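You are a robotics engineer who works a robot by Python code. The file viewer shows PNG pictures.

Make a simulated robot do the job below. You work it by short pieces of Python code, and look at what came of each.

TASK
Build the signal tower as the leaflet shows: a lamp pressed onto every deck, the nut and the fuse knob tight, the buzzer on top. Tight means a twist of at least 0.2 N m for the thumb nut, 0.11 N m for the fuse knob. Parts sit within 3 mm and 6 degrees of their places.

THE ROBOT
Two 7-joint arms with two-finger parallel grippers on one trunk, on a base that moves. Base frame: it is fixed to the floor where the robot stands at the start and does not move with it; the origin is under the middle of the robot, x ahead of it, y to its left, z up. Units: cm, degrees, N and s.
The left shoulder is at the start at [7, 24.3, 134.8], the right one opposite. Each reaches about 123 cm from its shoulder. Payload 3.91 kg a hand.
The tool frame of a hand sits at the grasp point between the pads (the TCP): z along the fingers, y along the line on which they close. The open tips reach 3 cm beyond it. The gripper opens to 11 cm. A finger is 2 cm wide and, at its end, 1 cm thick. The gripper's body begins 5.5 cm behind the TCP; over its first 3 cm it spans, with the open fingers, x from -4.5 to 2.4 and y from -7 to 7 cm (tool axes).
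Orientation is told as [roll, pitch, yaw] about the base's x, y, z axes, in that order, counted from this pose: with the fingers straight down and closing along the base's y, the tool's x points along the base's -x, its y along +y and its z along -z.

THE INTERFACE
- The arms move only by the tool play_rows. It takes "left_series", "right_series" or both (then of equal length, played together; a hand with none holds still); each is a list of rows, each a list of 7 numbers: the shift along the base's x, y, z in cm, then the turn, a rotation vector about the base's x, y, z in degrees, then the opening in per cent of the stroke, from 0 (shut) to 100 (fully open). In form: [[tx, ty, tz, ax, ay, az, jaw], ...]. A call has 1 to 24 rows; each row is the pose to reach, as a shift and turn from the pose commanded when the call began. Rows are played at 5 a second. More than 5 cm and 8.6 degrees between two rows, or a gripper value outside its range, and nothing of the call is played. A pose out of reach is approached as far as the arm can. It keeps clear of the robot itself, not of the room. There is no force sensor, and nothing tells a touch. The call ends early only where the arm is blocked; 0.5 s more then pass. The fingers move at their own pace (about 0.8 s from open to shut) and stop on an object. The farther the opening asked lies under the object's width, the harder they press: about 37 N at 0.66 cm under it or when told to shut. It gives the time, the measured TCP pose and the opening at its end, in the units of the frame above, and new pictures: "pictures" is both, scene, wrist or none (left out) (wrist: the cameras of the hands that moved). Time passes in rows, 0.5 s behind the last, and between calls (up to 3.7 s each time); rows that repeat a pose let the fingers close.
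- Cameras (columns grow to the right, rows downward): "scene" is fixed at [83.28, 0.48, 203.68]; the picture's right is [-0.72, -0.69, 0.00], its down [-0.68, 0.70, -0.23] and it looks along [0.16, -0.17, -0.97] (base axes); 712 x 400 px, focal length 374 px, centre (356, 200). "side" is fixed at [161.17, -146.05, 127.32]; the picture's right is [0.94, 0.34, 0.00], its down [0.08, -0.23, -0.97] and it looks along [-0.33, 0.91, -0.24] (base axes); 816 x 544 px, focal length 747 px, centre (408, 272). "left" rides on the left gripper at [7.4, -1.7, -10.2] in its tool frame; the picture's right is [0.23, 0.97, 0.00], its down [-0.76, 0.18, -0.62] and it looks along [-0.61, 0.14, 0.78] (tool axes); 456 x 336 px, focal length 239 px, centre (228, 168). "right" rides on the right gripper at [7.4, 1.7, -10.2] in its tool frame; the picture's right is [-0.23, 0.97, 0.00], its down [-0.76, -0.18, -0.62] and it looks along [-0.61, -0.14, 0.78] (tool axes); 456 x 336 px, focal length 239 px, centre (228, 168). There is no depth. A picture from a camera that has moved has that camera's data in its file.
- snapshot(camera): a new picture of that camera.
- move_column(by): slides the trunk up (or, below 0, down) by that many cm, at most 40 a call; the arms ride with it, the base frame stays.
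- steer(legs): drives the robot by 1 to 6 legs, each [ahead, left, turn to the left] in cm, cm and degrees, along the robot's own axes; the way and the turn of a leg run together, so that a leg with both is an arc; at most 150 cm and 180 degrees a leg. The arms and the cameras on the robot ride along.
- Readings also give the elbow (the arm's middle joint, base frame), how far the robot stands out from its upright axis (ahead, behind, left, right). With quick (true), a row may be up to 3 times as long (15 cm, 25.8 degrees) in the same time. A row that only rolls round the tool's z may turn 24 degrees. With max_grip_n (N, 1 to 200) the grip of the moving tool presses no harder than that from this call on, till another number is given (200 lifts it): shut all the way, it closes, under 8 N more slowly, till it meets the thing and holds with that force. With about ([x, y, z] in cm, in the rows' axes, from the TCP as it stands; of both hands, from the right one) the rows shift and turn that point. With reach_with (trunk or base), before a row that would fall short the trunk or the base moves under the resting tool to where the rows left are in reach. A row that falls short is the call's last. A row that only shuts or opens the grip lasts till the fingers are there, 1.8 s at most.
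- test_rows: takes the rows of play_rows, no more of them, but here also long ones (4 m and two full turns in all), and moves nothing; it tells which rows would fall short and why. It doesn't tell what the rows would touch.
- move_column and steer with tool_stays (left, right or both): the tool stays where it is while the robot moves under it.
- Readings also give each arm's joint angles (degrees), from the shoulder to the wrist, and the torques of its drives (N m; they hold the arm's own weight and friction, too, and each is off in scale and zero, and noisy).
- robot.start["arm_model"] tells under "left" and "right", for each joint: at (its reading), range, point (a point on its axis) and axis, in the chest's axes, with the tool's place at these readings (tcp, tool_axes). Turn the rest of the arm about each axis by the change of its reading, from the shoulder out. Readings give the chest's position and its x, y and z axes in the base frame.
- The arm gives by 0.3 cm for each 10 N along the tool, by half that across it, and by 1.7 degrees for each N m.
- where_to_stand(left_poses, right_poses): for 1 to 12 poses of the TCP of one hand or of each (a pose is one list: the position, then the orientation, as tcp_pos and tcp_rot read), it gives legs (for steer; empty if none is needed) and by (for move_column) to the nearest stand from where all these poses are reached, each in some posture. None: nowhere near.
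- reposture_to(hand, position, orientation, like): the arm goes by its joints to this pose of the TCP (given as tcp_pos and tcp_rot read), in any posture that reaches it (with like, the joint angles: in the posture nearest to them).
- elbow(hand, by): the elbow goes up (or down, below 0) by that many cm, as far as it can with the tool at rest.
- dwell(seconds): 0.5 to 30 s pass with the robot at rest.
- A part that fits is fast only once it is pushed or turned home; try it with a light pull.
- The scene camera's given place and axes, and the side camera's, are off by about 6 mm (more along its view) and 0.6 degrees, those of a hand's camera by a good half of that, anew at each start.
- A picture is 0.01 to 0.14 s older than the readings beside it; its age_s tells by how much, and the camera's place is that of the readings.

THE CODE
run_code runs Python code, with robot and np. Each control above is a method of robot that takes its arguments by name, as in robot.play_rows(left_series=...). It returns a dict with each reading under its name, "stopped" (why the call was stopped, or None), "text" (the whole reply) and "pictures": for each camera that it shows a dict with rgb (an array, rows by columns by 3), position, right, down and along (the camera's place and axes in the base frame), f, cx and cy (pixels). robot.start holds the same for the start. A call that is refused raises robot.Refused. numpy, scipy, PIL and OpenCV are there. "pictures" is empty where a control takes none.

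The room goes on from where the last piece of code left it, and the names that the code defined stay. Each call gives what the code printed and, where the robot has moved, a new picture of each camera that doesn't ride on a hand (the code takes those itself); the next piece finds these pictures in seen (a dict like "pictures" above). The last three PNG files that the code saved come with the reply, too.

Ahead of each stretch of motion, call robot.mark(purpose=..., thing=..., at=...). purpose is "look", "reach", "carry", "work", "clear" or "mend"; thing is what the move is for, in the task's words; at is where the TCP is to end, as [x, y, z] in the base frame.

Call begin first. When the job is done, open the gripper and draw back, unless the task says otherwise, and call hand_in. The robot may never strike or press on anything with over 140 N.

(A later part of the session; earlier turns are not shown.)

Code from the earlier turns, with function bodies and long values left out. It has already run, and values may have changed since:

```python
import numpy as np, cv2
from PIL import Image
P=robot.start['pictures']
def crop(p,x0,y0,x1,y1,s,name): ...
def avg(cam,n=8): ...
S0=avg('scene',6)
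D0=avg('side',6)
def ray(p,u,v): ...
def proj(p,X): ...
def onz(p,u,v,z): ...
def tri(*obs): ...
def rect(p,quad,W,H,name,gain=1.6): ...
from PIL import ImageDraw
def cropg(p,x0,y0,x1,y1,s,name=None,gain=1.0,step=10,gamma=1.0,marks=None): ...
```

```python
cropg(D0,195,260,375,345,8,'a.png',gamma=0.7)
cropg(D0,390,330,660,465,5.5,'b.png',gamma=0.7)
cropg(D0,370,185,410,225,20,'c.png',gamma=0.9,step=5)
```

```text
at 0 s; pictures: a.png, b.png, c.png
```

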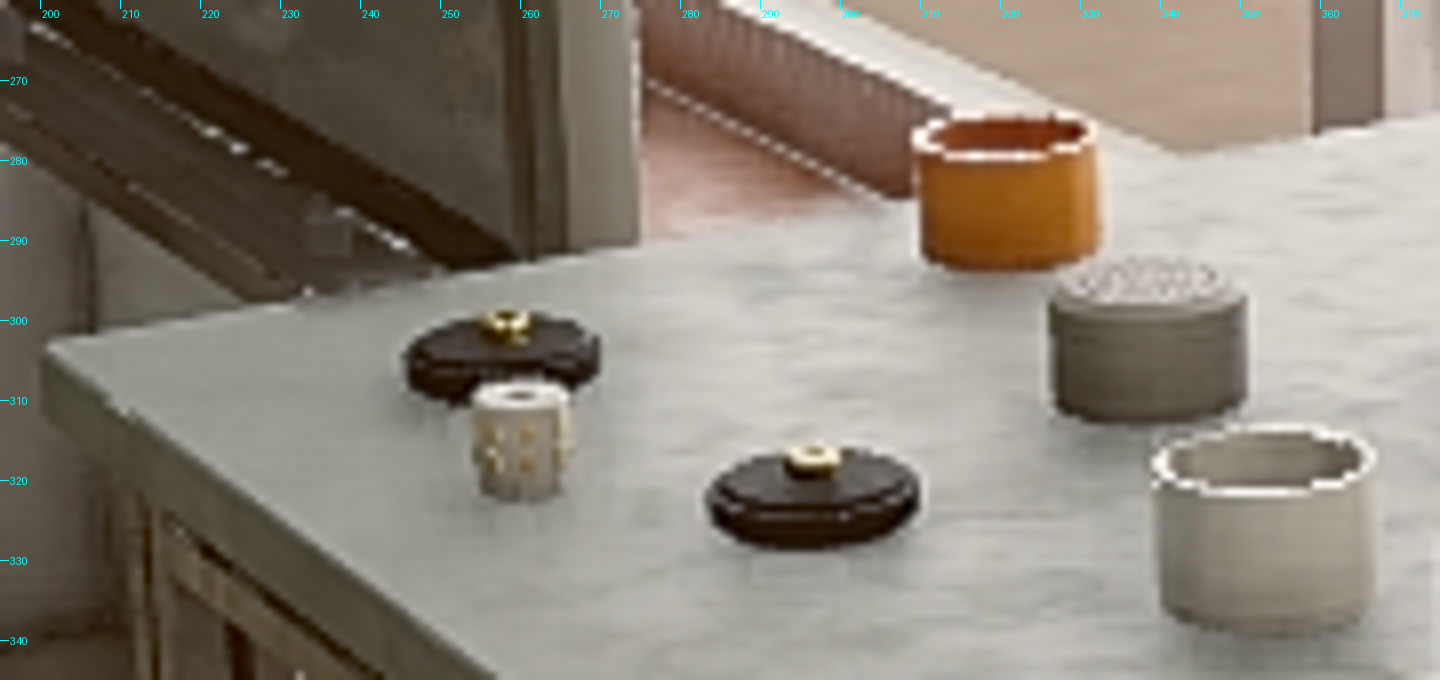

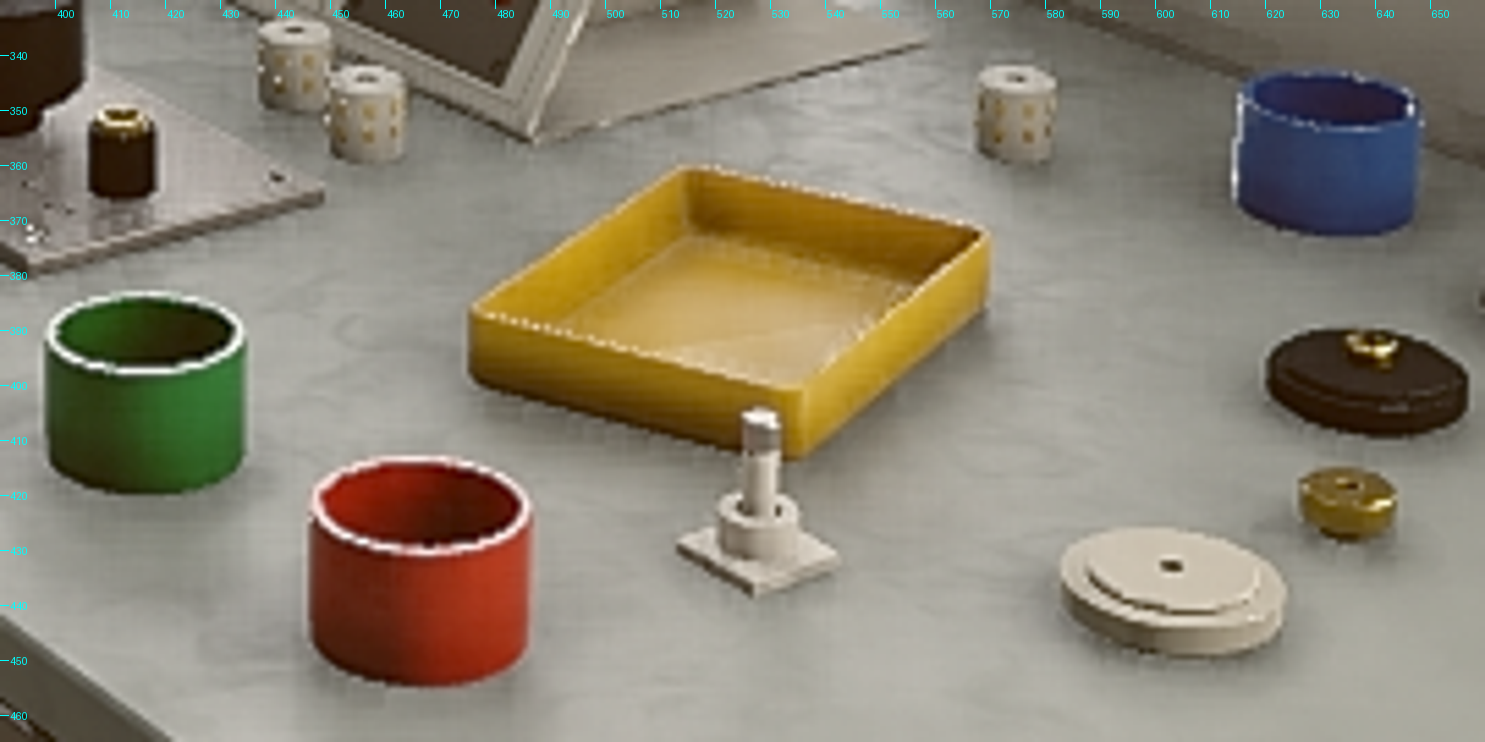

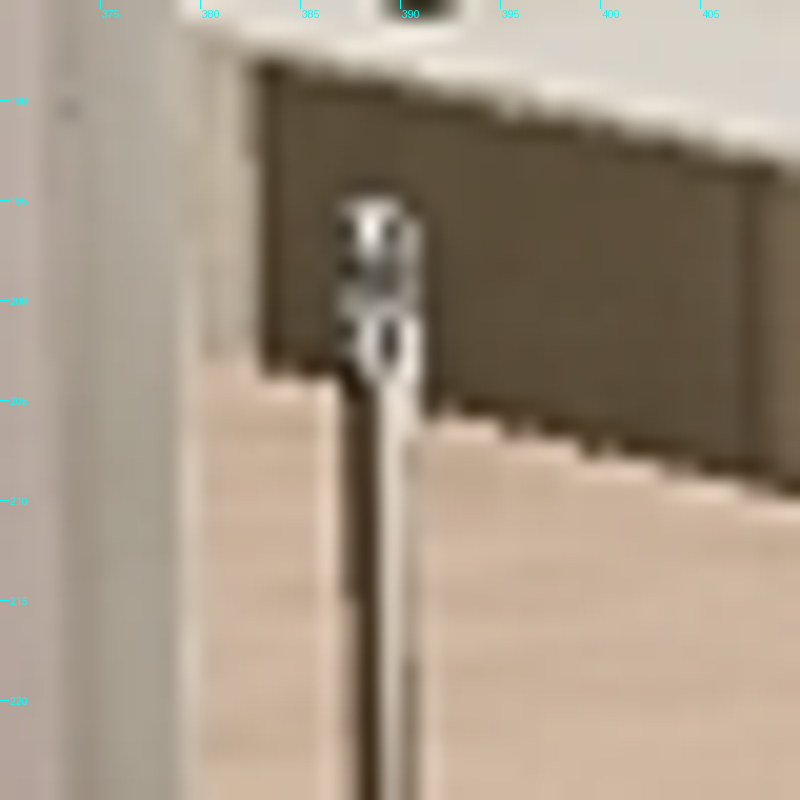

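```python
np.set_printoptions(precision=2,suppress=True,linewidth=160)
OBS={ # name: (scene uv, side uv)
'cap':((302.6,75.9),(603,432.8)),
'nut':((282.0,80.4),(635.2,418.2)),
'deckR1':((263.8,95.2),(639.3,392.3)),
'deckR2':((236.4,100.0),(677.5,378.0)),
'fuse':((322.6,88.9),(528.3,405.5)),
'red':((351.8,90.2),(466.5,421.7)),
'green':((356.4,123.6),(416.5,390.4)),
'blue':((233.9,125.6),(631.4,348.0)),
'lampR':((250.4,149.8),(574.8,344.0)),
'knob':((372.6,155.2),(357.6,381.8)),
'lampM1':((306.7,175.4),(456.7,344.2)),
'lampM2':((306.0,190.9),(443.6,335.4)),
'holder':((335.8,171.0),(412.2,350.9)),
'rodtop':((333.2,165.6),(389,195.2)),
'rodfoot':((338.0,190.0),(390.7,329.0)),
'dead':((312.3,234.9),(399.9,316.3)),
'white':((343.9,235.3),(352.9,317.4)),
'deckL1':((370.9,269.1),(296.7,316.9)),
'lampL1':((390.6,289.8),(260.1,309.3)),
'deckL2':((385.6,322.5),(258.4,300.0)),
'buzzer':((333.6,291.3),(338.5,295.4)),
'orange':((328.6,347.8),(320.7,277.0)),
'plateFR':((350.9,161.8),(395.3,377.5)),
'plateBR':((317.9,166.3),(449,364.3)),
'plateFL':((357.6,207.0),(348.8,350.2)),
'tabFL':((421.9,356.3),(200.3,302.5)),
'tabBR':((213.0,68.2),(795,409.5)),
}
for k,(a,b) in OBS.items():
    X,e=tri((S0,*a),(D0,*b)); print(k,X,round(e[0]*2,2), 'cm/px side',round((X-D0['position'])@D0['along']/D0['f'],3))
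for k,a in dict(tabFR=(366,47.8),tabBL=(235,387),lampL2=(282.7,319.7),deckL3=(254.5,333.7),foot1=(520,215),foot2=(552,330)).items():
    print(k,onz(S0,*a,0 if 'foot' in k else 76))
```

```text
cap [153.17 -42.02  77.55] 1.37 cm/px side 0.147
nut [157.34 -35.33  77.58] 1.29 cm/px side 0.153
deckR1 [157.39 -26.26  78.17] 1.28 cm/px side 0.164
deckR2 [163.2  -17.89  78.26] 1.28 cm/px side 0.171
fuse [142.27 -42.4   80.45] 1.01 cm/px side 0.15
red [134.58 -49.63  79.81] 1.23 cm/px side 0.145
green [124.04 -41.23  79.82] 1.07 cm/px side 0.16
blue [155.03 -10.26  80.13] 1.13 cm/px side 0.184
lampR [144.52  -8.21  78.97] 1.19 cm/px side 0.191
knob [111.95 -37.06  78.02] 0.99 cm/px side 0.171
lampM1 [123.22 -15.44  78.87] 1.0 cm/px side 0.192
lampM2 [119.35 -11.35  78.89] 0.95 cm/px side 0.199
holder [116.93 -23.47  79.5 ] 1.15 cm/px side 0.185
rodtop [110.87 -18.7  107.49] 0.75 cm/px side 0.184
rodfoot [110.98 -18.81  81.64] 0.95 cm/px side 0.192
dead [106.75  -2.17  78.83] 0.73 cm/px side 0.215
white [98.88 -9.34 79.89] 0.77 cm/px side 0.21
deckL1 [84.73 -7.67 78.02] 0.65 cm/px side 0.219
lampL1 [75.48 -7.3  78.7 ] 0.49 cm/px side 0.223
deckL2 [69.75  1.31 77.94] 0.68 cm/px side 0.236
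buzzer [88.51  5.89 79.63] 0.6 cm/px side 0.233
orange [77.5  19.03 79.91] 0.41 cm/px side 0.254
plateFR [116.18 -30.22  76.74] 1.1 cm/px side 0.178
plateBR [123.4  -20.87  76.77] 0.92 cm/px side 0.186
plateFL [102.73 -20.    76.75] 0.69 cm/px side 0.196
tabFL [54.01  0.72 75.91] 0.33 cm/px side 0.243
tabBR [181.07 -20.94  76.4 ] 1.54 cm/px side 0.16
tabFR [144.28 -68.32  76.  ]
tabBL [90.09 48.08 76.  ]
lampL2 [93.99 23.83 76.  ]
deckL3 [97.41 33.15 76.  ]
foot1 [ 45.94 -91.99   0.  ]
foot2 [ -3.58 -55.53   0.  ]
at 0 s; pictures: none, as the robot has not moved
```

```python
from scipy.spatial.transform import Rotation as Rot
from scipy.optimize import least_squares
AM=robot.start['arm_model']
def fk(h,q,full=False):
    m=AM[h];R=np.eye(3);t=np.zeros(3);pts=[]
    for i in range(7):
        a=np.array(m['axis'][i]);a=a/np.linalg.norm(a);p=np.array(m['point'][i])
        pts.append(R@p+t)
        Ri=Rot.from_rotvec(a*np.radians(q[i]-m['at'][i])).as_matrix()
        t=R@(p-Ri@p)+t;R=R@Ri
    T=R@np.array(m['tcp'])+t; A=R@np.array(m['tool_axes']).T
    return (T,A,pts) if full else (T,A)
for h in('left','right'):
    T,A,pts=fk(h,np.zeros(7),True);print(h,T,A,np.array(pts),sep='\n')
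ROD=np.array([110.9,-18.75]);PSI=52.6
U=np.array([np.sin(np.radians(PSI)),-np.cos(np.radians(PSI)),0]);V=np.array([np.cos(np.radians(PSI)),np.sin(np.radians(PSI)),0]);K=np.array([0,0,1.])
def tb(X): d=np.array(X[:2])-ROD; return np.array([d@U[:2],d@V[:2]])
POS={k:tri((S0,*a),(D0,*b))[0] for k,(a,b) in OBS.items()}
POS['lampL2']=onz(S0,282.7,319.7,78.8);POS['deckL3']=onz(S0,254.5,333.7,78.0)
for k,X in POS.items(): print(k,tb(X),round(X[2],2))
for n,X in dict(lTL=[104.35,23.9],lTR=[137.7,-1.57],lBR=[128.66,-13.5],lBL=[95.27,12.33]).items(): print(n,tb(X))
cropg(S0,420,90,712,400,4,'a.png',gamma=0.7,step=20)
cropg(D0,0,130,420,544,3,'b.png',gamma=0.6,step=50)
```

```text
left
[   6.89   24.29 -122.94]
[[-1.   -0.    0.01]
 [-0.    1.   -0.  ]
 [-0.01 -0.   -1.  ]]
[[   5.62   16.05    0.08]
 [   5.62   24.71    0.05]
 [   5.78   24.66  -16.17]
 [   9.89   24.54  -53.99]
 [   6.35   24.48  -69.99]
 [   6.7    24.36 -103.94]
 [   6.75   24.34 -109.44]]
right
[   6.9   -24.21 -122.77]
[[-1.    0.    0.01]
 [ 0.    1.   -0.  ]
 [-0.01 -0.   -1.  ]]
[[   5.62  -15.12    0.19]
 [   5.62  -23.79    0.22]
 [   5.78  -23.84  -16.01]
 [   9.89  -23.97  -53.82]
 [   6.35  -24.03  -69.83]
 [   6.7   -24.15 -103.77]
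 [   6.76  -24.17 -109.27]]
cap [47.71  7.19] 77.55
nut [46.96 15.04] 77.58
deckR1 [41.5  22.27] 78.17
deckR2 [41.03 32.45] 78.26
fuse [39.28  0.27] 80.45
red [ 37.57 -10.15] 79.81
green [24.09 -9.88] 79.82
blue [29.9  33.55] 80.13
lampR [20.31 28.8 ] 78.97
knob [ 11.96 -13.9 ] 78.02
lampM1 [ 7.78 10.12] 78.87
lampM2 [ 2.22 11.01] 78.89
holder [ 7.66 -0.08] 79.5
rodtop [-0.06  0.02] 107.49
rodfoot [0.1  0.01] 81.64
dead [-13.37  10.65] 78.83
white [-15.26   0.17] 79.89
deckL1 [-27.51  -7.09] 78.02
lampL1 [-35.09 -12.41] 78.7
deckL2 [-44.88  -9.06] 77.94
buzzer [-32.75   5.97] 79.63
orange [-49.48   9.73] 79.91
plateFR [11.16 -5.91] 76.74
plateBR [11.22  5.91] 76.77
plateFL [-5.73 -5.95] 76.75
tabFL [-57.02 -19.08] 75.91
tabBR [57.07 40.88] 76.4
lampL2 [-39.17  23.01] 78.8
deckL3 [-42.1   32.49] 78.0
lTL [-31.11  29.9 ]
lTR [10.86 29.93]
lBR [10.92 14.96]
lBL [-31.29  15.2 ]
at 0 s; pictures: a.png, b.png
```

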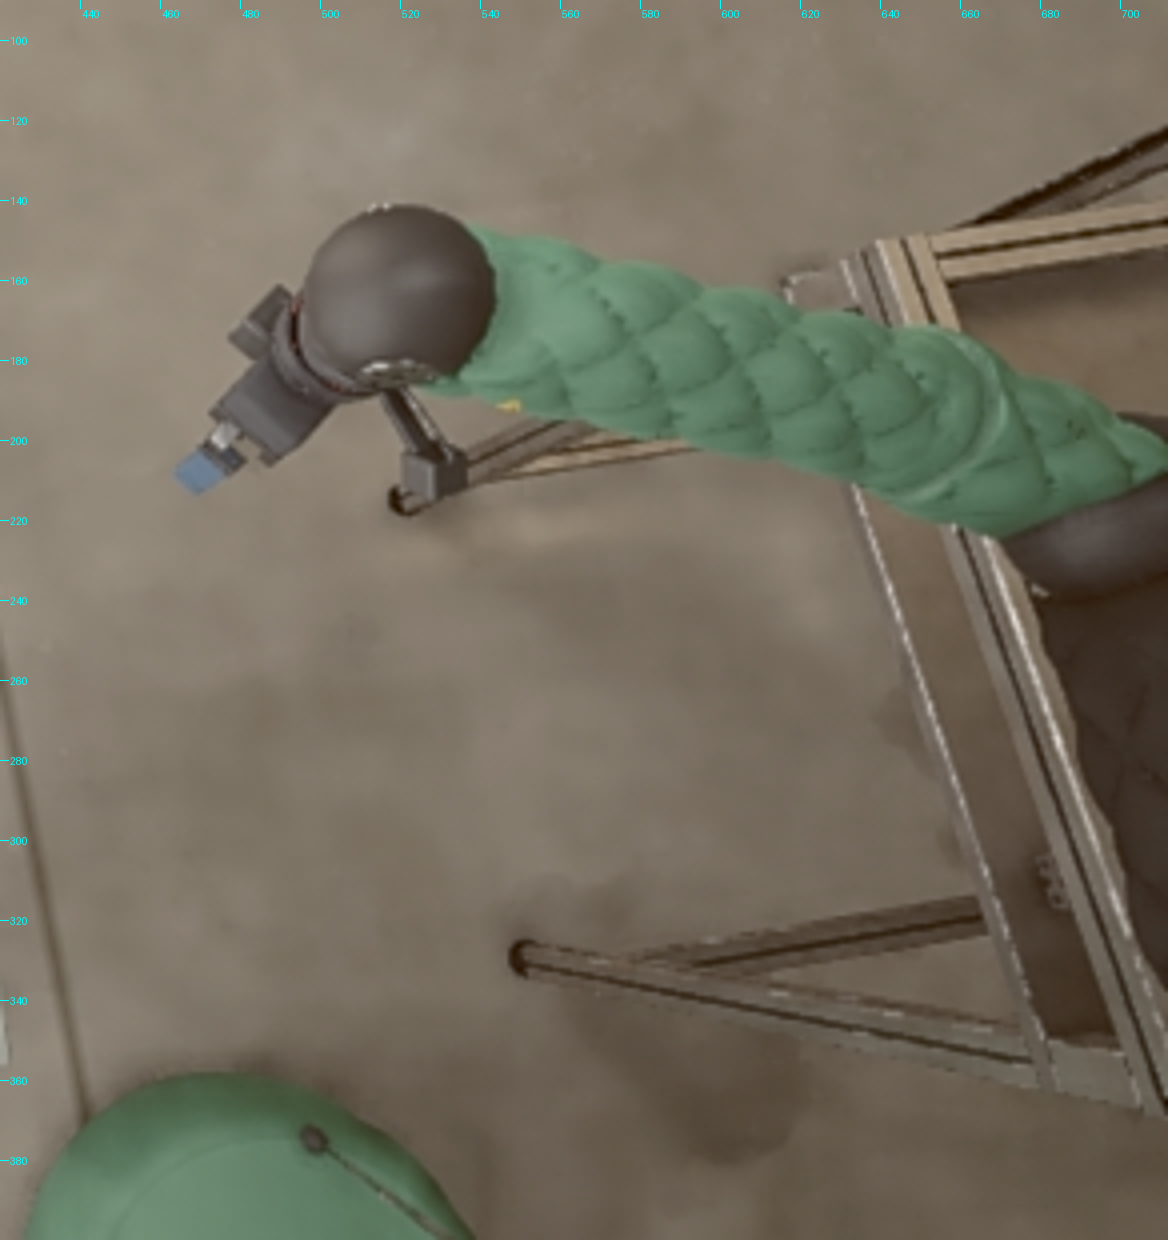

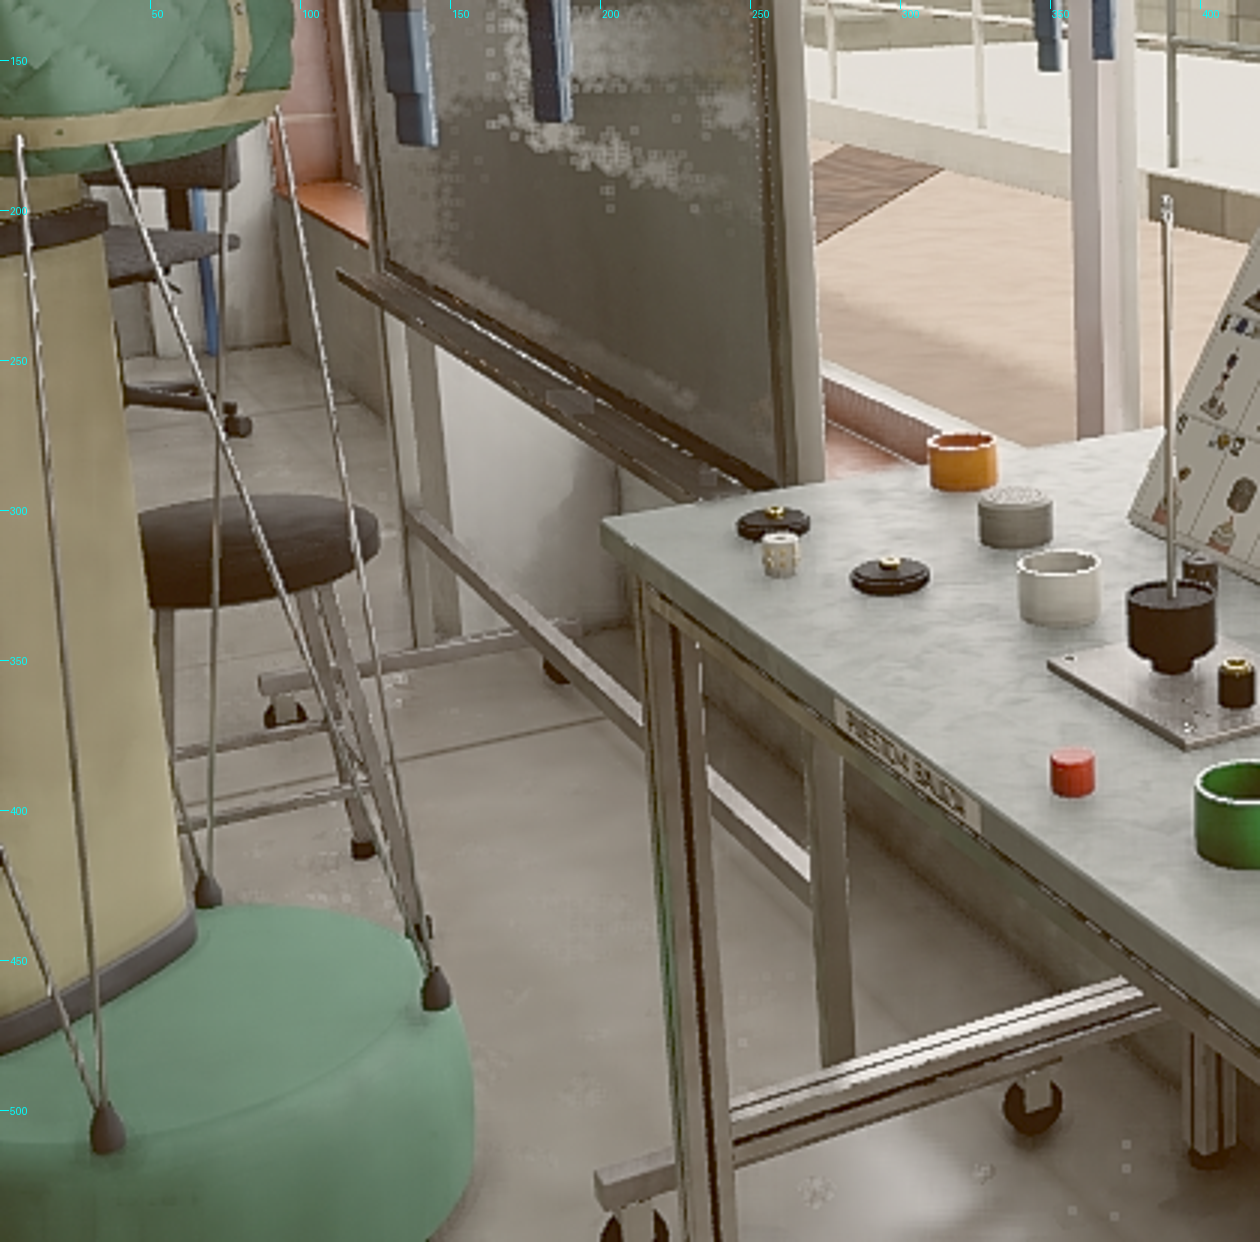

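```python
def Rz(a): return Rot.from_euler('z',a,degrees=True).as_matrix()
def ori(az,tilt):
    """az: heading of the fingers (camera side), degrees left of the table's depth axis; camera on top"""
    a=np.radians(PSI+az);h=np.array([np.cos(a),np.sin(a),0]);t=np.radians(tilt)
    z=h*np.sin(t)-K*np.cos(t);x=h*np.cos(t)+K*np.sin(t)
    return np.stack([x,np.cross(z,x),z],1)
R_DEF=np.diag([-1.,1,-1])
def rpy2R(r): return Rot.from_euler('xyz',r,degrees=True).as_matrix()@R_DEF
def R2rpy(R): return Rot.from_matrix(R@R_DEF.T).as_euler('xyz',degrees=True)
def W(u,v,z): return np.array([*ROD,0])+U*u+V*v+K*z
def ik(h,P_,R_,q0,chest,CR,wreg=0.02,qref=None):
    lo,hi=np.array(AM[h]['range']).T
    p=CR.T@(P_-chest);Rr=CR.T@R_
    qref=np.array(q0 if qref is None else qref)
    def f(q):
        T,A=fk(h,q)
        return np.r_[(T-p)*3,Rot.from_matrix(A@Rr.T).as_rotvec()*57.3,wreg*(q-qref)]
    s=least_squares(f,np.clip(q0,lo+.1,hi-.1),bounds=(lo,hi))
    T,A,pts=fk(h,s.x,True)
    return s.x,np.linalg.norm(s.fun[:6]),np.min(np.minimum(s.x-lo,hi-s.x)),chest+CR@pts[3]
def stand(u,v,z=134.8):
    return W(u,v+1.4,z),Rz(PSI)
ch,CR=stand(0,-59)
tests={'right':[('fuse',39.3,0.3,82,0,0),('holder',7.7,0,83,-90,0),('holder',7.7,0,83,-180,0),('holder',7.7,0,83,0,0),('knob',12,-14,80,-90,0),('towerlo',0,-1.5,84,0,45),('towerhi',0,-1.5,112,0,45),('green',24,-11,80,0,45),('red',37.5,-11,80,0,45),('deckR2',41,31,79,0,45),('lampM2',3.5,10.5,80,70,45),('nut',0,0,109,0,0),('nut',0,0,109,120,0),('nut',0,0,109,-120,0)],
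'left':[('towerlo',0,-1.5,84,0,45),('towerhi',0,-1.5,112,0,45),('towerlo',0,-1.5,84,-25,45),('towerhi',0,-1.5,112,-25,45),('lampL1',-35,-14,80,0,45),('deckL3',-42,31,79,0,45),('buzz',0,0,110,0,0)]}
for h,L in tests.items():
    qr=[20,40,-30,110,0,0,0] if h=='right' else [20,40,30,110,0,0,0]
    for n,u,v,z,az,t in L:
        best=None
        for q0 in ([20,40,-30,110,-90,60,0],[20,40,30,110,90,60,0],[20,40,0,110,0,-60,0],[20,40,0,110,0,60,0]):
            r=ik(h,W(u,v,z),ori(az,t),np.array(q0,float),ch,CR,qref=qr)
            if r[1]<0.5 : print(h,n,az,t,r[0].round(0),round(r[1],2),round(r[2]),tb(r[3]).round(0),round(r[3][2]))
```

```text
right fuse 0 0 [  32.   64.  -60.  112. -120.   77.   45.] 0.08 32 [ 71. -36.] 114
right fuse 0 0 [ 17. -23.  40. 112. 149. 109. -47.] 0.09 0 [  5. -34.] 88
right fuse 0 0 [  32.   64.  -60.  112.   60.  -77. -135.] 0.09 32 [ 71. -36.] 114
right fuse 0 0 [  32.   64.  -60.  112. -120.   77.   45.] 0.08 32 [ 71. -36.] 114
right holder -90 0 [  35.   34.  -63.  113. -133.   97.  155.] 0.11 17 [ 52. -24.] 98
right holder -90 0 [  1. -23.  -2. 113. 155. 113.  82.] 0.09 0 [  3. -47.] 85
right holder -90 0 [ 36.  35. -64. 113.  48. -97. -25.] 0.05 18 [ 52. -23.] 99
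right holder -90 0 [  35.   34.  -63.  113. -133.   97.  155.] 0.11 17 [ 52. -24.] 98
right holder -180 0 [  70.   37. -106.  113. -116.   72.  -98.] 0.06 31 [ 54. -10.] 119
right holder -180 0 [  1. -23.  -2. 113. 155. 113. 172.] 0.11 0 [  3. -47.] 85
right holder -180 0 [  13.   17.  -33.  113.   24. -114.   41.] 0.05 1 [ 37. -36.] 85
right holder -180 0 [  70.   37. -106.  113. -116.   72.  -98.] 0.06 31 [ 54. -10.] 119
right holder 0 0 [  48.   38.  -79.  113. -125.   88.   72.] 0.09 27 [ 54. -18.] 106
right holder 0 0 [  1. -23.  -2. 113. 155. 113.  -8.] 0.08 0 [  3. -47.] 85
right holder 0 0 [  48.   38.  -80.  113.   55.  -88. -107.] 0.07 27 [ 54. -18.] 106
right holder 0 0 [  48.   38.  -79.  113. -125.   88.   72.] 0.09 27 [ 54. -18.] 106
right knob -90 0 [  12.   37.  -51.  126. -146.  101.  151.] 0.12 14 [ 54. -40.] 92
right knob -90 0 [-16. -23.  -2. 126. 156. 109.  77.] 0.09 0 [  3. -61.] 86
right knob -90 0 [ 25.  43. -66. 126.  40. -94. -19.] 0.05 18 [ 58. -33.] 98
right knob -90 0 [ 25.  43. -66. 126.  40. -94. -19.] 0.05 18 [ 58. -33.] 98
right towerlo 0 45 [  80.   20. -130.  121. -164.   83.  127.] 0.38 0 [40. -1.] 124
right towerlo 0 45 [-14. -11. -22. 121. 153.  67.  14.] 0.09 11 [ 12. -61.] 83
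right towerlo 0 45 [ 41.  32. -87. 121.  -2. -88. -93.] 0.06 23 [ 50. -20.] 100
right towerlo 0 45 [  80.   20. -130.  121. -164.   83.  127.] 0.38 0 [40. -1.] 124
right towerhi 0 45 [  53.   28.  -69.  137. -160.  112.   79.] 0.12 3 [ 46. -11.] 107
right towerhi 0 45 [  3. -23. -26. 137. 146. 100.  -1.] 0.1 0 [  1. -46.] 86
right towerhi 0 45 [  71.   32.  -86.  137.   30. -105.  -85.] 0.06 7 [49. -6.] 120
right towerhi 0 45 [  53.   28.  -69.  137. -160.  112.   79.] 0.12 3 [ 46. -11.] 107
right green 0 45 [ 17.  60. -71. 131. -12. -68. -95.] 0.06 13 [ 69. -42.] 107
right green 0 45 [ 17.  60. -71. 131. -12. -68. -95.] 0.06 13 [ 69. -42.] 107
right red 0 45 [ -30.   15.    9.  129. -164.   55.    3.] 0.12 0 [ 39. -74.] 88
right red 0 45 [  9.  74. -63. 129. -12. -52. -90.] 0.06 15 [ 75. -47.] 118
right red 0 45 [  9.  74. -63. 129. -12. -52. -90.] 0.06 15 [ 75. -47.] 118
right deckR2 0 45 [  26.   39.  -35.   82. -154.   46.   30.] 0.13 10 [ 56. -30.] 98
right deckR2 0 45 [  60.   51.  -94.   82.   24.  -33. -108.] 0.12 53 [ 64. -20.] 117
right deckR2 0 45 [  26.   39.  -35.   82. -154.   46.   30.] 0.13 10 [ 56. -30.] 98
right lampM2 70 45 [  38.   40.  -68.  101. -115.   40.  -21.] 0.08 43 [ 56. -24.] 101
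right lampM2 70 45 [  38.   40.  -68.  101. -115.   40.  -21.] 0.08 43 [ 56. -24.] 101
right lampM2 70 45 [  5. -11.   1. 101.  31. -91. 113.] 0.06 12 [ 14. -43.] 83
right lampM2 70 45 [  38.   40.  -68.  101. -115.   40.  -21.] 0.08 43 [ 56. -24.] 101
right nut 0 0 [  77.   32.  -85.  121. -100.   94.   88.] 0.08 21 [50. -5.] 125
right nut 0 0 [  64.   30.  -71.  121.   74. -106.  -95.] 0.06 9 [48. -8.] 116
right nut 0 0 [  77.   32.  -85.  121. -100.   94.   88.] 0.08 21 [50. -5.] 125
right nut 120 0 [ 82.  33. -90. 121. -98.  90. -31.] 0.05 23 [50. -5.] 129
right nut 120 0 [ 82.  33. -90. 121. -98.  90. -31.] 0.05 23 [50. -5.] 129
right nut 120 0 [  55.   26.  -60.  121.   68. -115.  142.] 0.11 0 [ 45. -10.] 108
right nut 120 0 [ 82.  33. -90. 121. -98.  90. -31.] 0.05 23 [50. -5.] 129
right nut -120 0 [  55.   26.  -60.  121.   68. -115.   22.] 0.06 0 [ 45. -10.] 108
right nut -120 0 [  55.   26.  -60.  121.   68. -115.   22.] 0.06 0 [ 45. -10.] 108
left towerlo 0 45 [  79.   21. -128.  120. -164.   84.  125.] 0.43 0 [-41.  -2.] 123
left towerlo 0 45 [-18. -20. -18. 120. 152.  63.   5.] 0.09 3 [ -5. -63.] 86
left towerlo 0 45 [  22.   28.  -66.  120.  -10.  -87. -111.] 0.07 24 [-47. -32.] 90
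left towerlo 0 45 [  79.   21. -128.  120. -164.   84.  125.] 0.43 0 [-41.  -2.] 123
left towerhi 0 45 [  49.   26.  -66.  137. -164.  114.   74.] 0.15 0 [-45. -13.] 103
left towerhi 0 45 [  3. -23. -27. 137. 145. 100.  -0.] 0.09 0 [ -2. -46.] 86
left towerhi 0 45 [  55.   28.  -71.  137.   20. -112. -100.] 0.07 3 [-47. -10.] 108
left towerhi 0 45 [  49.   26.  -66.  137. -164.  114.   74.] 0.15 0 [-45. -13.] 103
left towerlo -25 45 [  29.   36.  -72.  122.    3.  -68. -123.] 0.07 22 [-54. -28.] 96
left towerhi -25 45 [  35.   25.  -49.  139. -159.   99.   42.] 0.13 5 [-45. -21.] 95
left towerhi -25 45 [  54.   35.  -68.  139.   29.  -91. -119.] 0.07 5 [-53. -14.] 109
left towerhi -25 45 [  35.   25.  -49.  139. -159.   99.   42.] 0.13 5 [-45. -21.] 95
left lampL1 0 45 [ -31.   -0.   14.  132. -164.   58.  -13.] 0.14 0 [-25. -76.] 86
left lampL1 0 45 [ -13.   67.  -41.  132.  -12.  -55. -101.] 0.07 12 [-73. -54.] 111
left lampL1 0 45 [ -13.   67.  -41.  132.  -12.  -55. -101.] 0.07 12 [-73. -54.] 111
left deckL3 0 45 [  20.   29.  -18.   82. -157.   51.   15.] 0.12 7 [-50. -32.] 91
left deckL3 0 45 [  38.   48.  -58.   82.   27.  -40. -133.] 0.12 39 [-62. -26.] 106
left deckL3 0 45 [  20.   29.  -18.   82. -157.   51.   15.] 0.12 7 [-50. -32.] 91
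left buzz 0 0 [  62.   28.  -68.  121. -107.  109.   85.] 0.09 6 [-47.  -7.] 114
left buzz 0 0 [  57.   26.  -61.  121.   69. -115.  -97.] 0.07 0 [-45.  -9.] 109
left buzz 0 0 [  62.   28.  -68.  121. -107.  109.   85.] 0.09 6 [-47.  -7.] 114
at 0 s; pictures: none, as the robot has not moved
```

```python
L0=avg('left',6);R0=avg('right',6)
def camtool(p,r,h):
    Rt=rpy2R(r[h+'_tcp_rot']);t=np.array(r[h+'_tcp_pos'])
    return dict(position=Rt.T@(p['position']-t),right=Rt.T@p['right'],down=Rt.T@p['down'],along=Rt.T@p['along'],f=p['f'],cx=p['cx'],cy=p['cy'])
np.set_printoptions(precision=3)
for h,p in(('left',L0),('right',R0)):
    c=camtool(p,robot.start,h);print(h,c, p['position'],P[h]['position'])
    pts=np.array([[x,y,3] for x in(-1,1) for y in(-5.5,5.5)]+[[2.4,y,-5.5] for y in(-7,-5,0,5,7)])
    print(proj(c,pts))
    cropg(p,0,80,456,300,3.4,h[0]+'.png',gamma=0.6,step=20,marks=list(proj(c,pts)))
# body box on side camera
def boxpts(x0,x1,y0,y1,z0,z1,n=12):
    o=[];s=np.linspace(0,1,n)
    for a in(x0,x1):
        for b in(y0,y1): o+=[[a,b,z0+(z1-z0)*t] for t in s]
        for c in(z0,z1): o+=[[a,y0+(y1-y0)*t,c] for t in s]
    for b in(y0,y1):
        for c in(z0,z1): o+=[[x0+(x1-x0)*t,b,c] for t in s]
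    return np.array(o)
Rt=rpy2R(robot.start['right_tcp_rot']);t=np.array(robot.start['right_tcp_pos'])
mk=[proj(D0,(boxpts(-1,1,5.5,6.5,-5.5,3))@Rt.T+t),proj(D0,(boxpts(-1,1,-6.5,-5.5,-5.5,3))@Rt.T+t),proj(D0,(boxpts(-4.5,2.4,-7,7,-8.5,-5.5))@Rt.T+t)]
i1=cropg(D0,100,60,210,190,7,gamma=0.6,marks=mk)
mk=[proj(S0,(boxpts(-1,1,5.5,6.5,-5.5,3))@Rt.T+t),proj(S0,(boxpts(-4.5,2.4,-7,7,-8.5,-5.5))@Rt.T+t),proj(S0,np.array([7.4,1.7,-10.2])@Rt.T+t)]
i2=cropg(S0,450,130,560,260,7,gamma=0.7,marks=mk)
def hcat(ims,name):
    Wd=sum(i.width for i in ims);H=max(i.height for i in ims);o=Image.new('RGB',(Wd,H));x=0
    for i in ims:o.paste(i,(x,0));x+=i.width
    o.save(name)
hcat([i1,i2],'c.png')
```

```text
left {'position': array([  7.608,  -1.792, -10.28 ]), 'right': array([ 0.229,  0.974, -0.   ]), 'down': array([-0.761,  0.179, -0.623]), 'along': array([-0.607,  0.142,  0.782]), 'f': 239.2, 'cx': 228.0, 'cy': 168.0} [ 72.94  35.49 122.72] [ 72.94  35.49 122.72]
[[139.539 130.093]
 [301.754 161.903]
 [139.678 100.515]
 [314.639 137.829]
 [-15.216 170.073]
 [ 67.836 183.252]
 [246.549 211.61 ]
 [392.919 234.836]
 [444.31  242.99 ]]
right {'position': array([  7.384,   1.873, -10.107]), 'right': array([-0.228,  0.974, -0.001]), 'down': array([-0.761, -0.179, -0.623]), 'along': array([-0.607, -0.141,  0.782]), 'f': 239.2, 'cx': 228.0, 'cy': 168.0} [ 70.15 -37.97 125.36] [ 70.15 -37.97 125.36]
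[[150.842 161.269]
 [315.537 128.798]
 [137.48  136.714]
 [315.333  98.551]
 [  0.061 244.304]
 [ 52.906 235.865]
 [203.944 211.744]
 [389.414 182.124]
 [476.007 168.296]]
at 0 s; pictures: l.png, r.png, c.png
```

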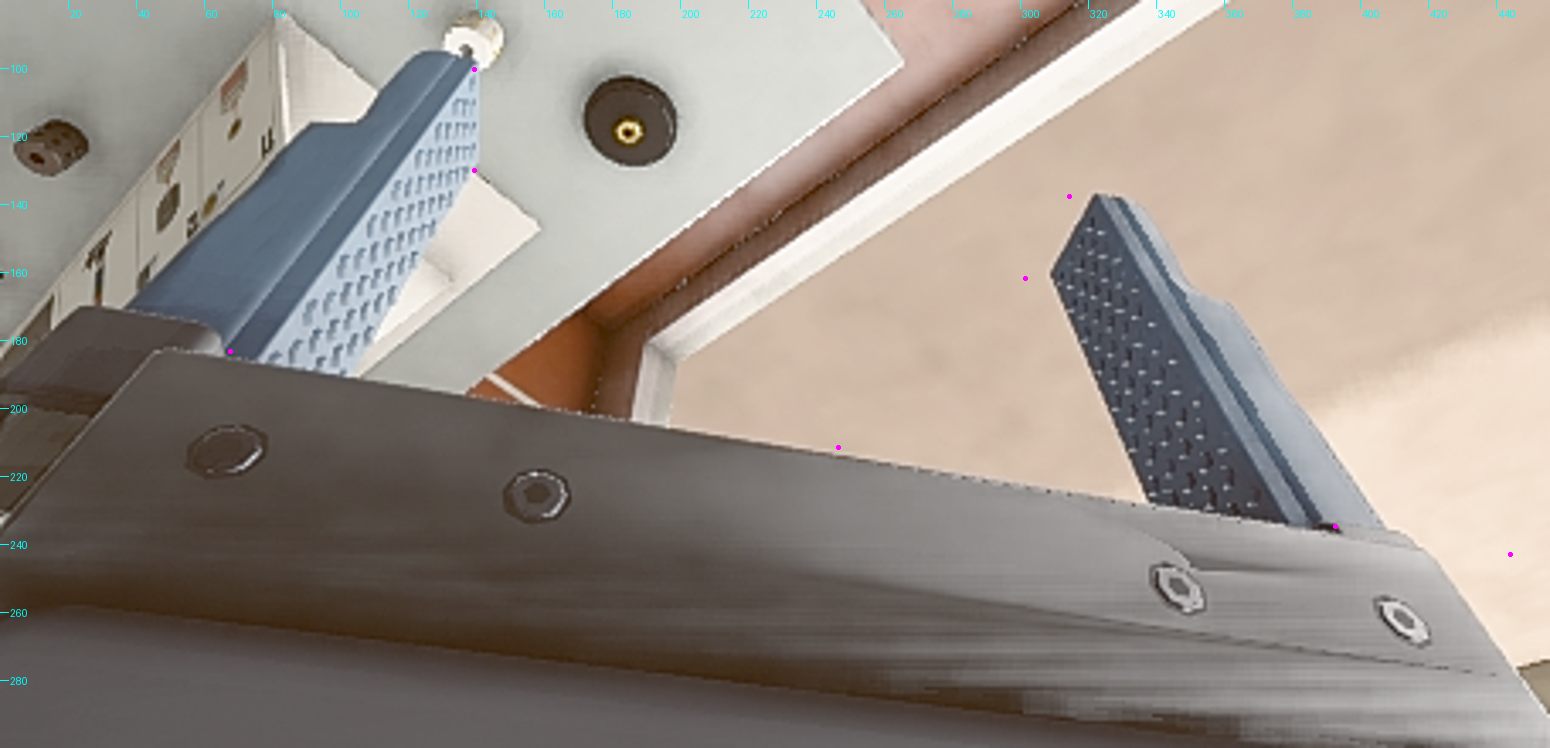

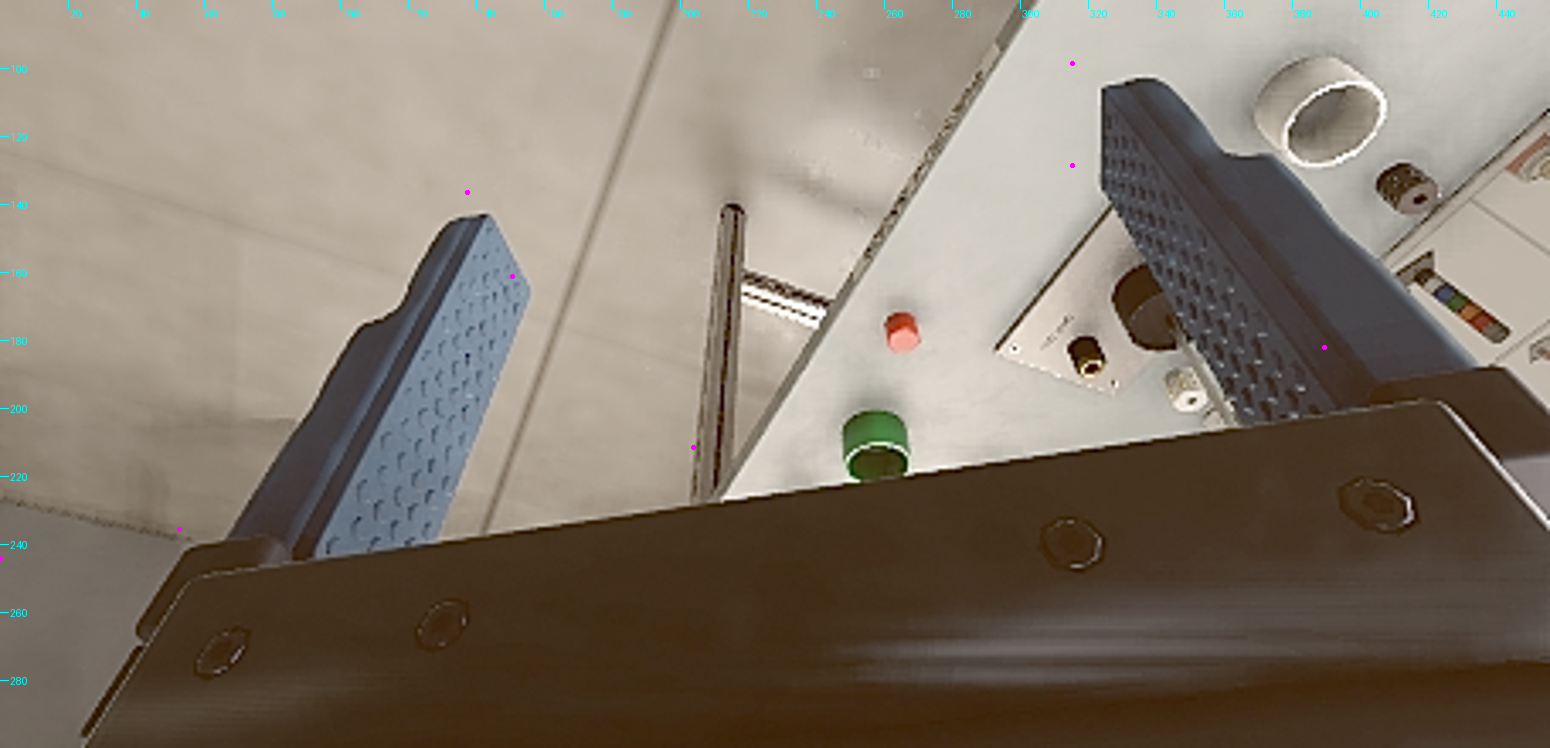

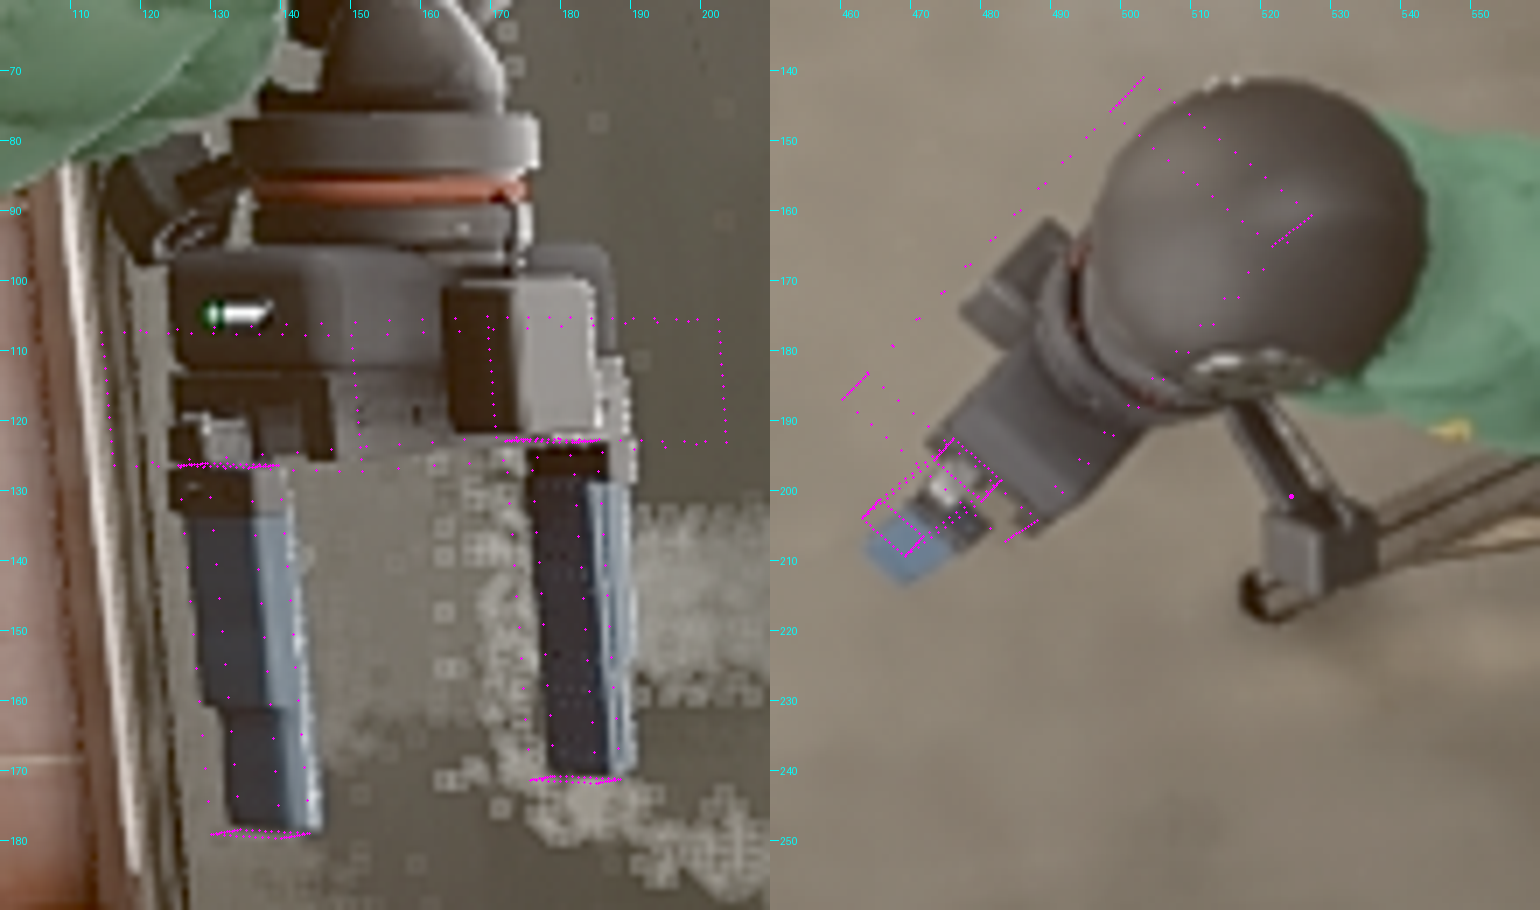

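```python
np.set_printoptions(precision=2)
def ikbest(h,P_,R_,ch,CR,q0):
    lo,hi=np.array(AM[h]['range']).T;mid=(lo+hi)/2;half=(hi-lo)/2
    p=CR.T@(P_-ch);Rr=CR.T@R_
    def f(q):
        T,A=fk(h,q)
        return np.r_[(T-p)*3,Rot.from_matrix(A@Rr.T).as_rotvec()*57.3,1.0*((q-mid)/half)**3]
    s=least_squares(f,np.clip(q0,lo+.1,hi-.1),bounds=(lo,hi))
    T,A,pts=fk(h,s.x,True)
    return s.x,np.linalg.norm(s.fun[:6]),np.min(np.minimum(s.x-lo,hi-s.x)),ch+CR@pts[3]
T2={'right':[('fuse',39.3,0.3,82,0,0),('fuse',39.3,0.3,82,-90,0),('holder',7.7,0,83,40,0),('holder',7.7,0,83,-90,0),('holder',7.7,0,83,-220,0),('knob',12,-14,80,30,0),('towerlo',0,-1.5,84,20,45),('towerhi',0,-1.5,112,20,45),('towerhi',0,-1.5,112,0,45),('green',24,-11,80,20,45),('red',37.5,-11,80,20,45),('deckR2',41,31,79,20,45),('lampM2',3.5,10.5,80,70,45),('nut',0,0,109,50,0),('nut',0,0,109,-80,0),('nut',0,0,109,-220,0)],
'left':[('towerlo',0,-1.5,84,-25,45),('towerhi',0,-1.5,112,-25,45),('lampL1',-35,-14,80,-25,45),('deckL3',-42,31,79,-25,45),('deckL3',-42,31,79,0,45),('buzz',0,0,110,0,0),('buzz',0,0,110,60,0)]}
for zt in(134.8,145):
  ch,CR=stand(2,-61,zt);print(zt)
  for h,L in T2.items():
    for n,u,v,z,az,t in L:
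        r=ikbest(h,W(u,v,z),ori(az,t),ch,CR,np.array([40,40,-70,110,40,-80,np.clip(-100-az,-160,160) if h=='right' else -110.]))
        print(h,n,az,t,r[0].round(0),round(r[1],2),round(r[2]),tb(r[3]).round(0),round(r[3][2]))
```

```text
134.8
right fuse 0 0 [  54.   64.  -86.  110.   65.  -70. -130.] 0.01 34 [ 73. -32.] 120
right fuse -90 0 [ 48.  64. -78. 110.  64. -72. -41.] 0.0 34 [ 73. -33.] 118
right holder 40 0 [  69.   35. -104.  110.   65.  -73. -139.] 0.01 33 [ 54. -11.] 118
right holder -90 0 [ 62.  36. -95. 110.  62. -78. -12.] 0.0 34 [ 55. -13.] 114
right holder -220 0 [ 59.  36. -91. 110.  60. -81. 117.] 0.01 34 [ 55. -14.] 112
right knob 30 0 [  58.   43. -102.  124.   51.  -77. -122.] 0.01 20 [ 60. -18.] 113
right towerlo 20 45 [  43.   35.  -87.  120.    3.  -71. -107.] 0.0 24 [ 54. -22.] 102
right towerhi 20 45 [ 84.  35. -98. 136.  34. -80. -93.] 0.01 8 [54. -8.] 130
right towerhi 0 45 [  98.   26. -111.  134.   41.  -89.  -65.] 0.01 10 [46. -4.] 141
right green 20 45 [  25.   63.  -78.  129.   -7.  -51. -107.] 0.01 15 [ 72. -41.] 110
right red 20 45 [  20.   76.  -73.  126.   -8.  -35. -103.] 0.01 18 [ 77. -47.] 120
right deckR2 20 45 [  74.   48. -115.   77.   39.  -12. -124.] 0.02 32 [ 63. -17.] 123
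right lampM2 70 45 [  85.   29. -133.   99.    3.   -5. -103.] 0.02 14 [50. -6.] 129
right nut 50 0 [  93.   29. -102.  118.   88.  -79. -142.] 0.01 26 [49. -5.] 137
right nut -80 0 [  92.   29. -101.  118.   88.  -80.  -12.] 0.0 26 [49. -5.] 137
right nut -220 0 [  92.   29. -101.  118.   87.  -80.  128.] 0.01 26 [49. -5.] 137
left towerlo -25 45 [  45.   40.  -88.  121.    5.  -64. -110.] 0.0 23 [-54. -22.] 104
left towerhi -25 45 [  81.   41.  -95.  138.   34.  -76. -102.] 0.01 6 [-56. -11.] 128
left lampL1 -25 45 [  17.   79.  -72.  127.  -11.  -30. -104.] 0.01 17 [-75. -49.] 122
left deckL3 -25 45 [  82.   46. -131.   73.  -19.   -0.  -61.] 0.03 16 [-60. -15.] 127
left deckL3 0 45 [  59.   51.  -90.   78.   29.  -31. -115.] 0.01 57 [-62. -22.] 116
left buzz 0 0 [  93.   33. -101.  120.   88.  -81.  -93.] 0.0 24 [-49.  -7.] 137
left buzz 60 0 [  93.   33. -101.  120.   88.  -81.  -33.] 0.0 24 [-49.  -7.] 137
145
right fuse 0 0 [  48.   59.  -87.  102.   61.  -63. -131.] 0.01 41 [ 70. -31.] 125
right fuse -90 0 [ 38.  58. -74. 102.  58. -68. -44.] 0.0 42 [ 70. -33.] 122
right holder 40 0 [  62.   32. -104.  102.   59.  -68. -141.] 0.01 31 [ 52. -12.] 122
right holder -90 0 [ 51.  33. -91. 102.  54. -76. -17.] 0.0 39 [ 53. -17.] 116
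right holder -220 0 [ 47.  33. -85. 102.  51. -79. 111.] 0.01 36 [ 53. -19.] 114
right knob 30 0 [  49.   41. -101.  114.   45.  -72. -126.] 0.0 30 [ 58. -21.] 117
right towerlo 20 45 [  35.   33.  -85.  110.   -4.  -63. -107.] 0.0 34 [ 52. -26.] 107
right towerhi 20 45 [ 67.  36. -94. 132.  21. -80. -99.] 0.01 12 [ 55. -12.] 128
right towerhi 0 45 [  80.   28. -107.  130.   26.  -93.  -72.] 0.01 14 [48. -5.] 136
right green 20 45 [  20.   58.  -78.  118.  -15.  -45. -103.] 0.0 26 [ 70. -42.] 116
right red 20 45 [ 16.  69. -74. 115. -18. -32. -97.] 0.0 29 [ 75. -46.] 124
right deckR2 20 45 [  66.   42. -114.   65.   18.   -6. -104.] 0.02 33 [ 59. -15.] 127
right lampM2 70 45 [  73.   28. -128.   88.  -16.   -3.  -90.] 0.02 19 [48. -7.] 130
right nut 50 0 [  85.   28. -104.  115.   79.  -77. -141.] 0.01 29 [48. -5.] 140
right nut -80 0 [  82.   29. -101.  115.   77.  -79.  -12.] 0.0 29 [49. -5.] 138
right nut -220 0 [ 80.  29. -99. 115.  76. -81. 127.] 0.01 29 [49. -6.] 136
left towerlo -25 45 [  38.   38.  -88.  112.   -2.  -57. -110.] 0.0 32 [-53. -26.] 110
left towerhi -25 45 [  65.   41.  -92.  134.   22.  -74. -106.] 0.01 10 [-56. -15.] 127
left lampL1 -25 45 [ 14.  71. -74. 116. -22. -27. -97.] 0.0 28 [-73. -48.] 125
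left deckL3 -25 45 [ 45.  44. -73.  61. -95.  18. -21.] 0.01 59 [-58. -24.] 117
left deckL3 0 45 [  53.   44.  -90.   67.   22.  -24. -110.] 0.01 57 [-58. -21.] 121
left buzz 0 0 [  83.   32. -101.  117.   78.  -80.  -94.] 0.0 27 [-49.  -7.] 139
left buzz 60 0 [  83.   32. -101.  117.   78.  -80.  -34.] 0.0 27 [-49.  -7.] 139
at 0 s; pictures: none, as the robot has not moved
```

```python
LOG=[]
def leg_to(cur,goal):
    d=Rz(-cur[2])[:2,:2]@(np.array(goal[:2])-cur[:2]);t=goal[2]-cur[2]
    k=1 if abs(t)<1e-6 else np.radians(t/2)/np.sin(np.radians(t/2))
    a=Rz(-t/2)[:2,:2]@d*k
    return [float(a[0]),float(a[1]),float(t)]
GOAL=np.r_[W(2,-61,0)[:2],PSI]
robot.mark(purpose='reach',thing='fuse (drive to the table front)',at=[float(x) for x in W(41.8,16.5,125)])
r=robot.move_column(by=10);LOG.append(r);print(r['text'])
cur=np.array(r['robot x, y, heading']);mid=(cur+GOAL)/2;mid[:2]+=V[:2]*1.0
r=robot.steer(legs=[leg_to(cur,mid)]);LOG.append(r);print(mid,r['text'])
```

```text
time_s: 1.7
left_tcp_pos: [80.55, 37.19, 122.43]
left_tcp_rot: [0.1, 0.1, 0.0]
left_width: 11.03
left_joint angles: [121.0, -23.6, 137.1, 98.8, 62.3, 56.2, 125.3]
left_joint torques: [54.59, 2.37, -20.48, -5.55, -0.14, -0.74, -0.04]
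left_elbow: [51.72, 5.15, 168.46]
right_tcp_pos: [77.63, -39.9, 125.08]
right_tcp_rot: [0.0, 0.2, 0.1]
right_width: 11.01
right_joint angles: [59.4, 54.6, -48.1, 102.8, -104.4, 108.7, -140.7]
right_joint torques: [42.7, 17.35, 17.18, 6.07, 0.28, 0.24, 0.07]
right_elbow: [37.04, -66.83, 129.73]
trunk travel left (down, up): [-89.3, 4.7]
robot x, y, heading: [0.08, -0.07, -0.2]
stands out: [87.3, 27.0, 44.2, 77.1]
chest position: [1.53, -0.44, 144.52]
chest axes: [[0.9999, 0.0, -0.0102], [0.0, 1.0, 0.0033], [0.0102, -0.0033, 0.9999]]
[ 38.37 -33.45  26.2 ] time_s: 6.9
left_tcp_pos: [93.47, 36.97, 122.51]
left_tcp_rot: [0.2, 0.1, 27.1]
left_width: 11.03
left_joint angles: [126.5, -17.1, 146.8, 99.0, 51.7, 48.5, 131.2]
left_joint torques: [53.64, -0.06, -17.42, -9.06, -0.29, -0.76, -0.1]
left_elbow: [79.83, -0.81, 173.4]
right_tcp_pos: [125.73, -33.09, 125.26]
right_tcp_rot: [0.1, 0.1, 27.1]
right_width: 11.01
right_joint angles: [59.3, 54.7, -48.1, 103.0, -104.4, 108.6, -140.6]
right_joint torques: [41.96, 19.01, 15.85, 4.41, 0.04, -0.13, 0.33]
right_elbow: [102.48, -75.73, 129.98]
trunk travel left (down, up): [-89.3, 4.7]
robot x, y, heading: [39.01, -32.7, 27.1]
stands out: [87.4, 27.0, 44.4, 77.0]
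chest position: [40.32, -32.58, 144.77]
chest axes: [[0.8911, 0.4537, -0.0099], [-0.4537, 0.8911, 0.0025], [0.0099, 0.0022, 0.9999]]
at 7 s; pictures: scene, side
```

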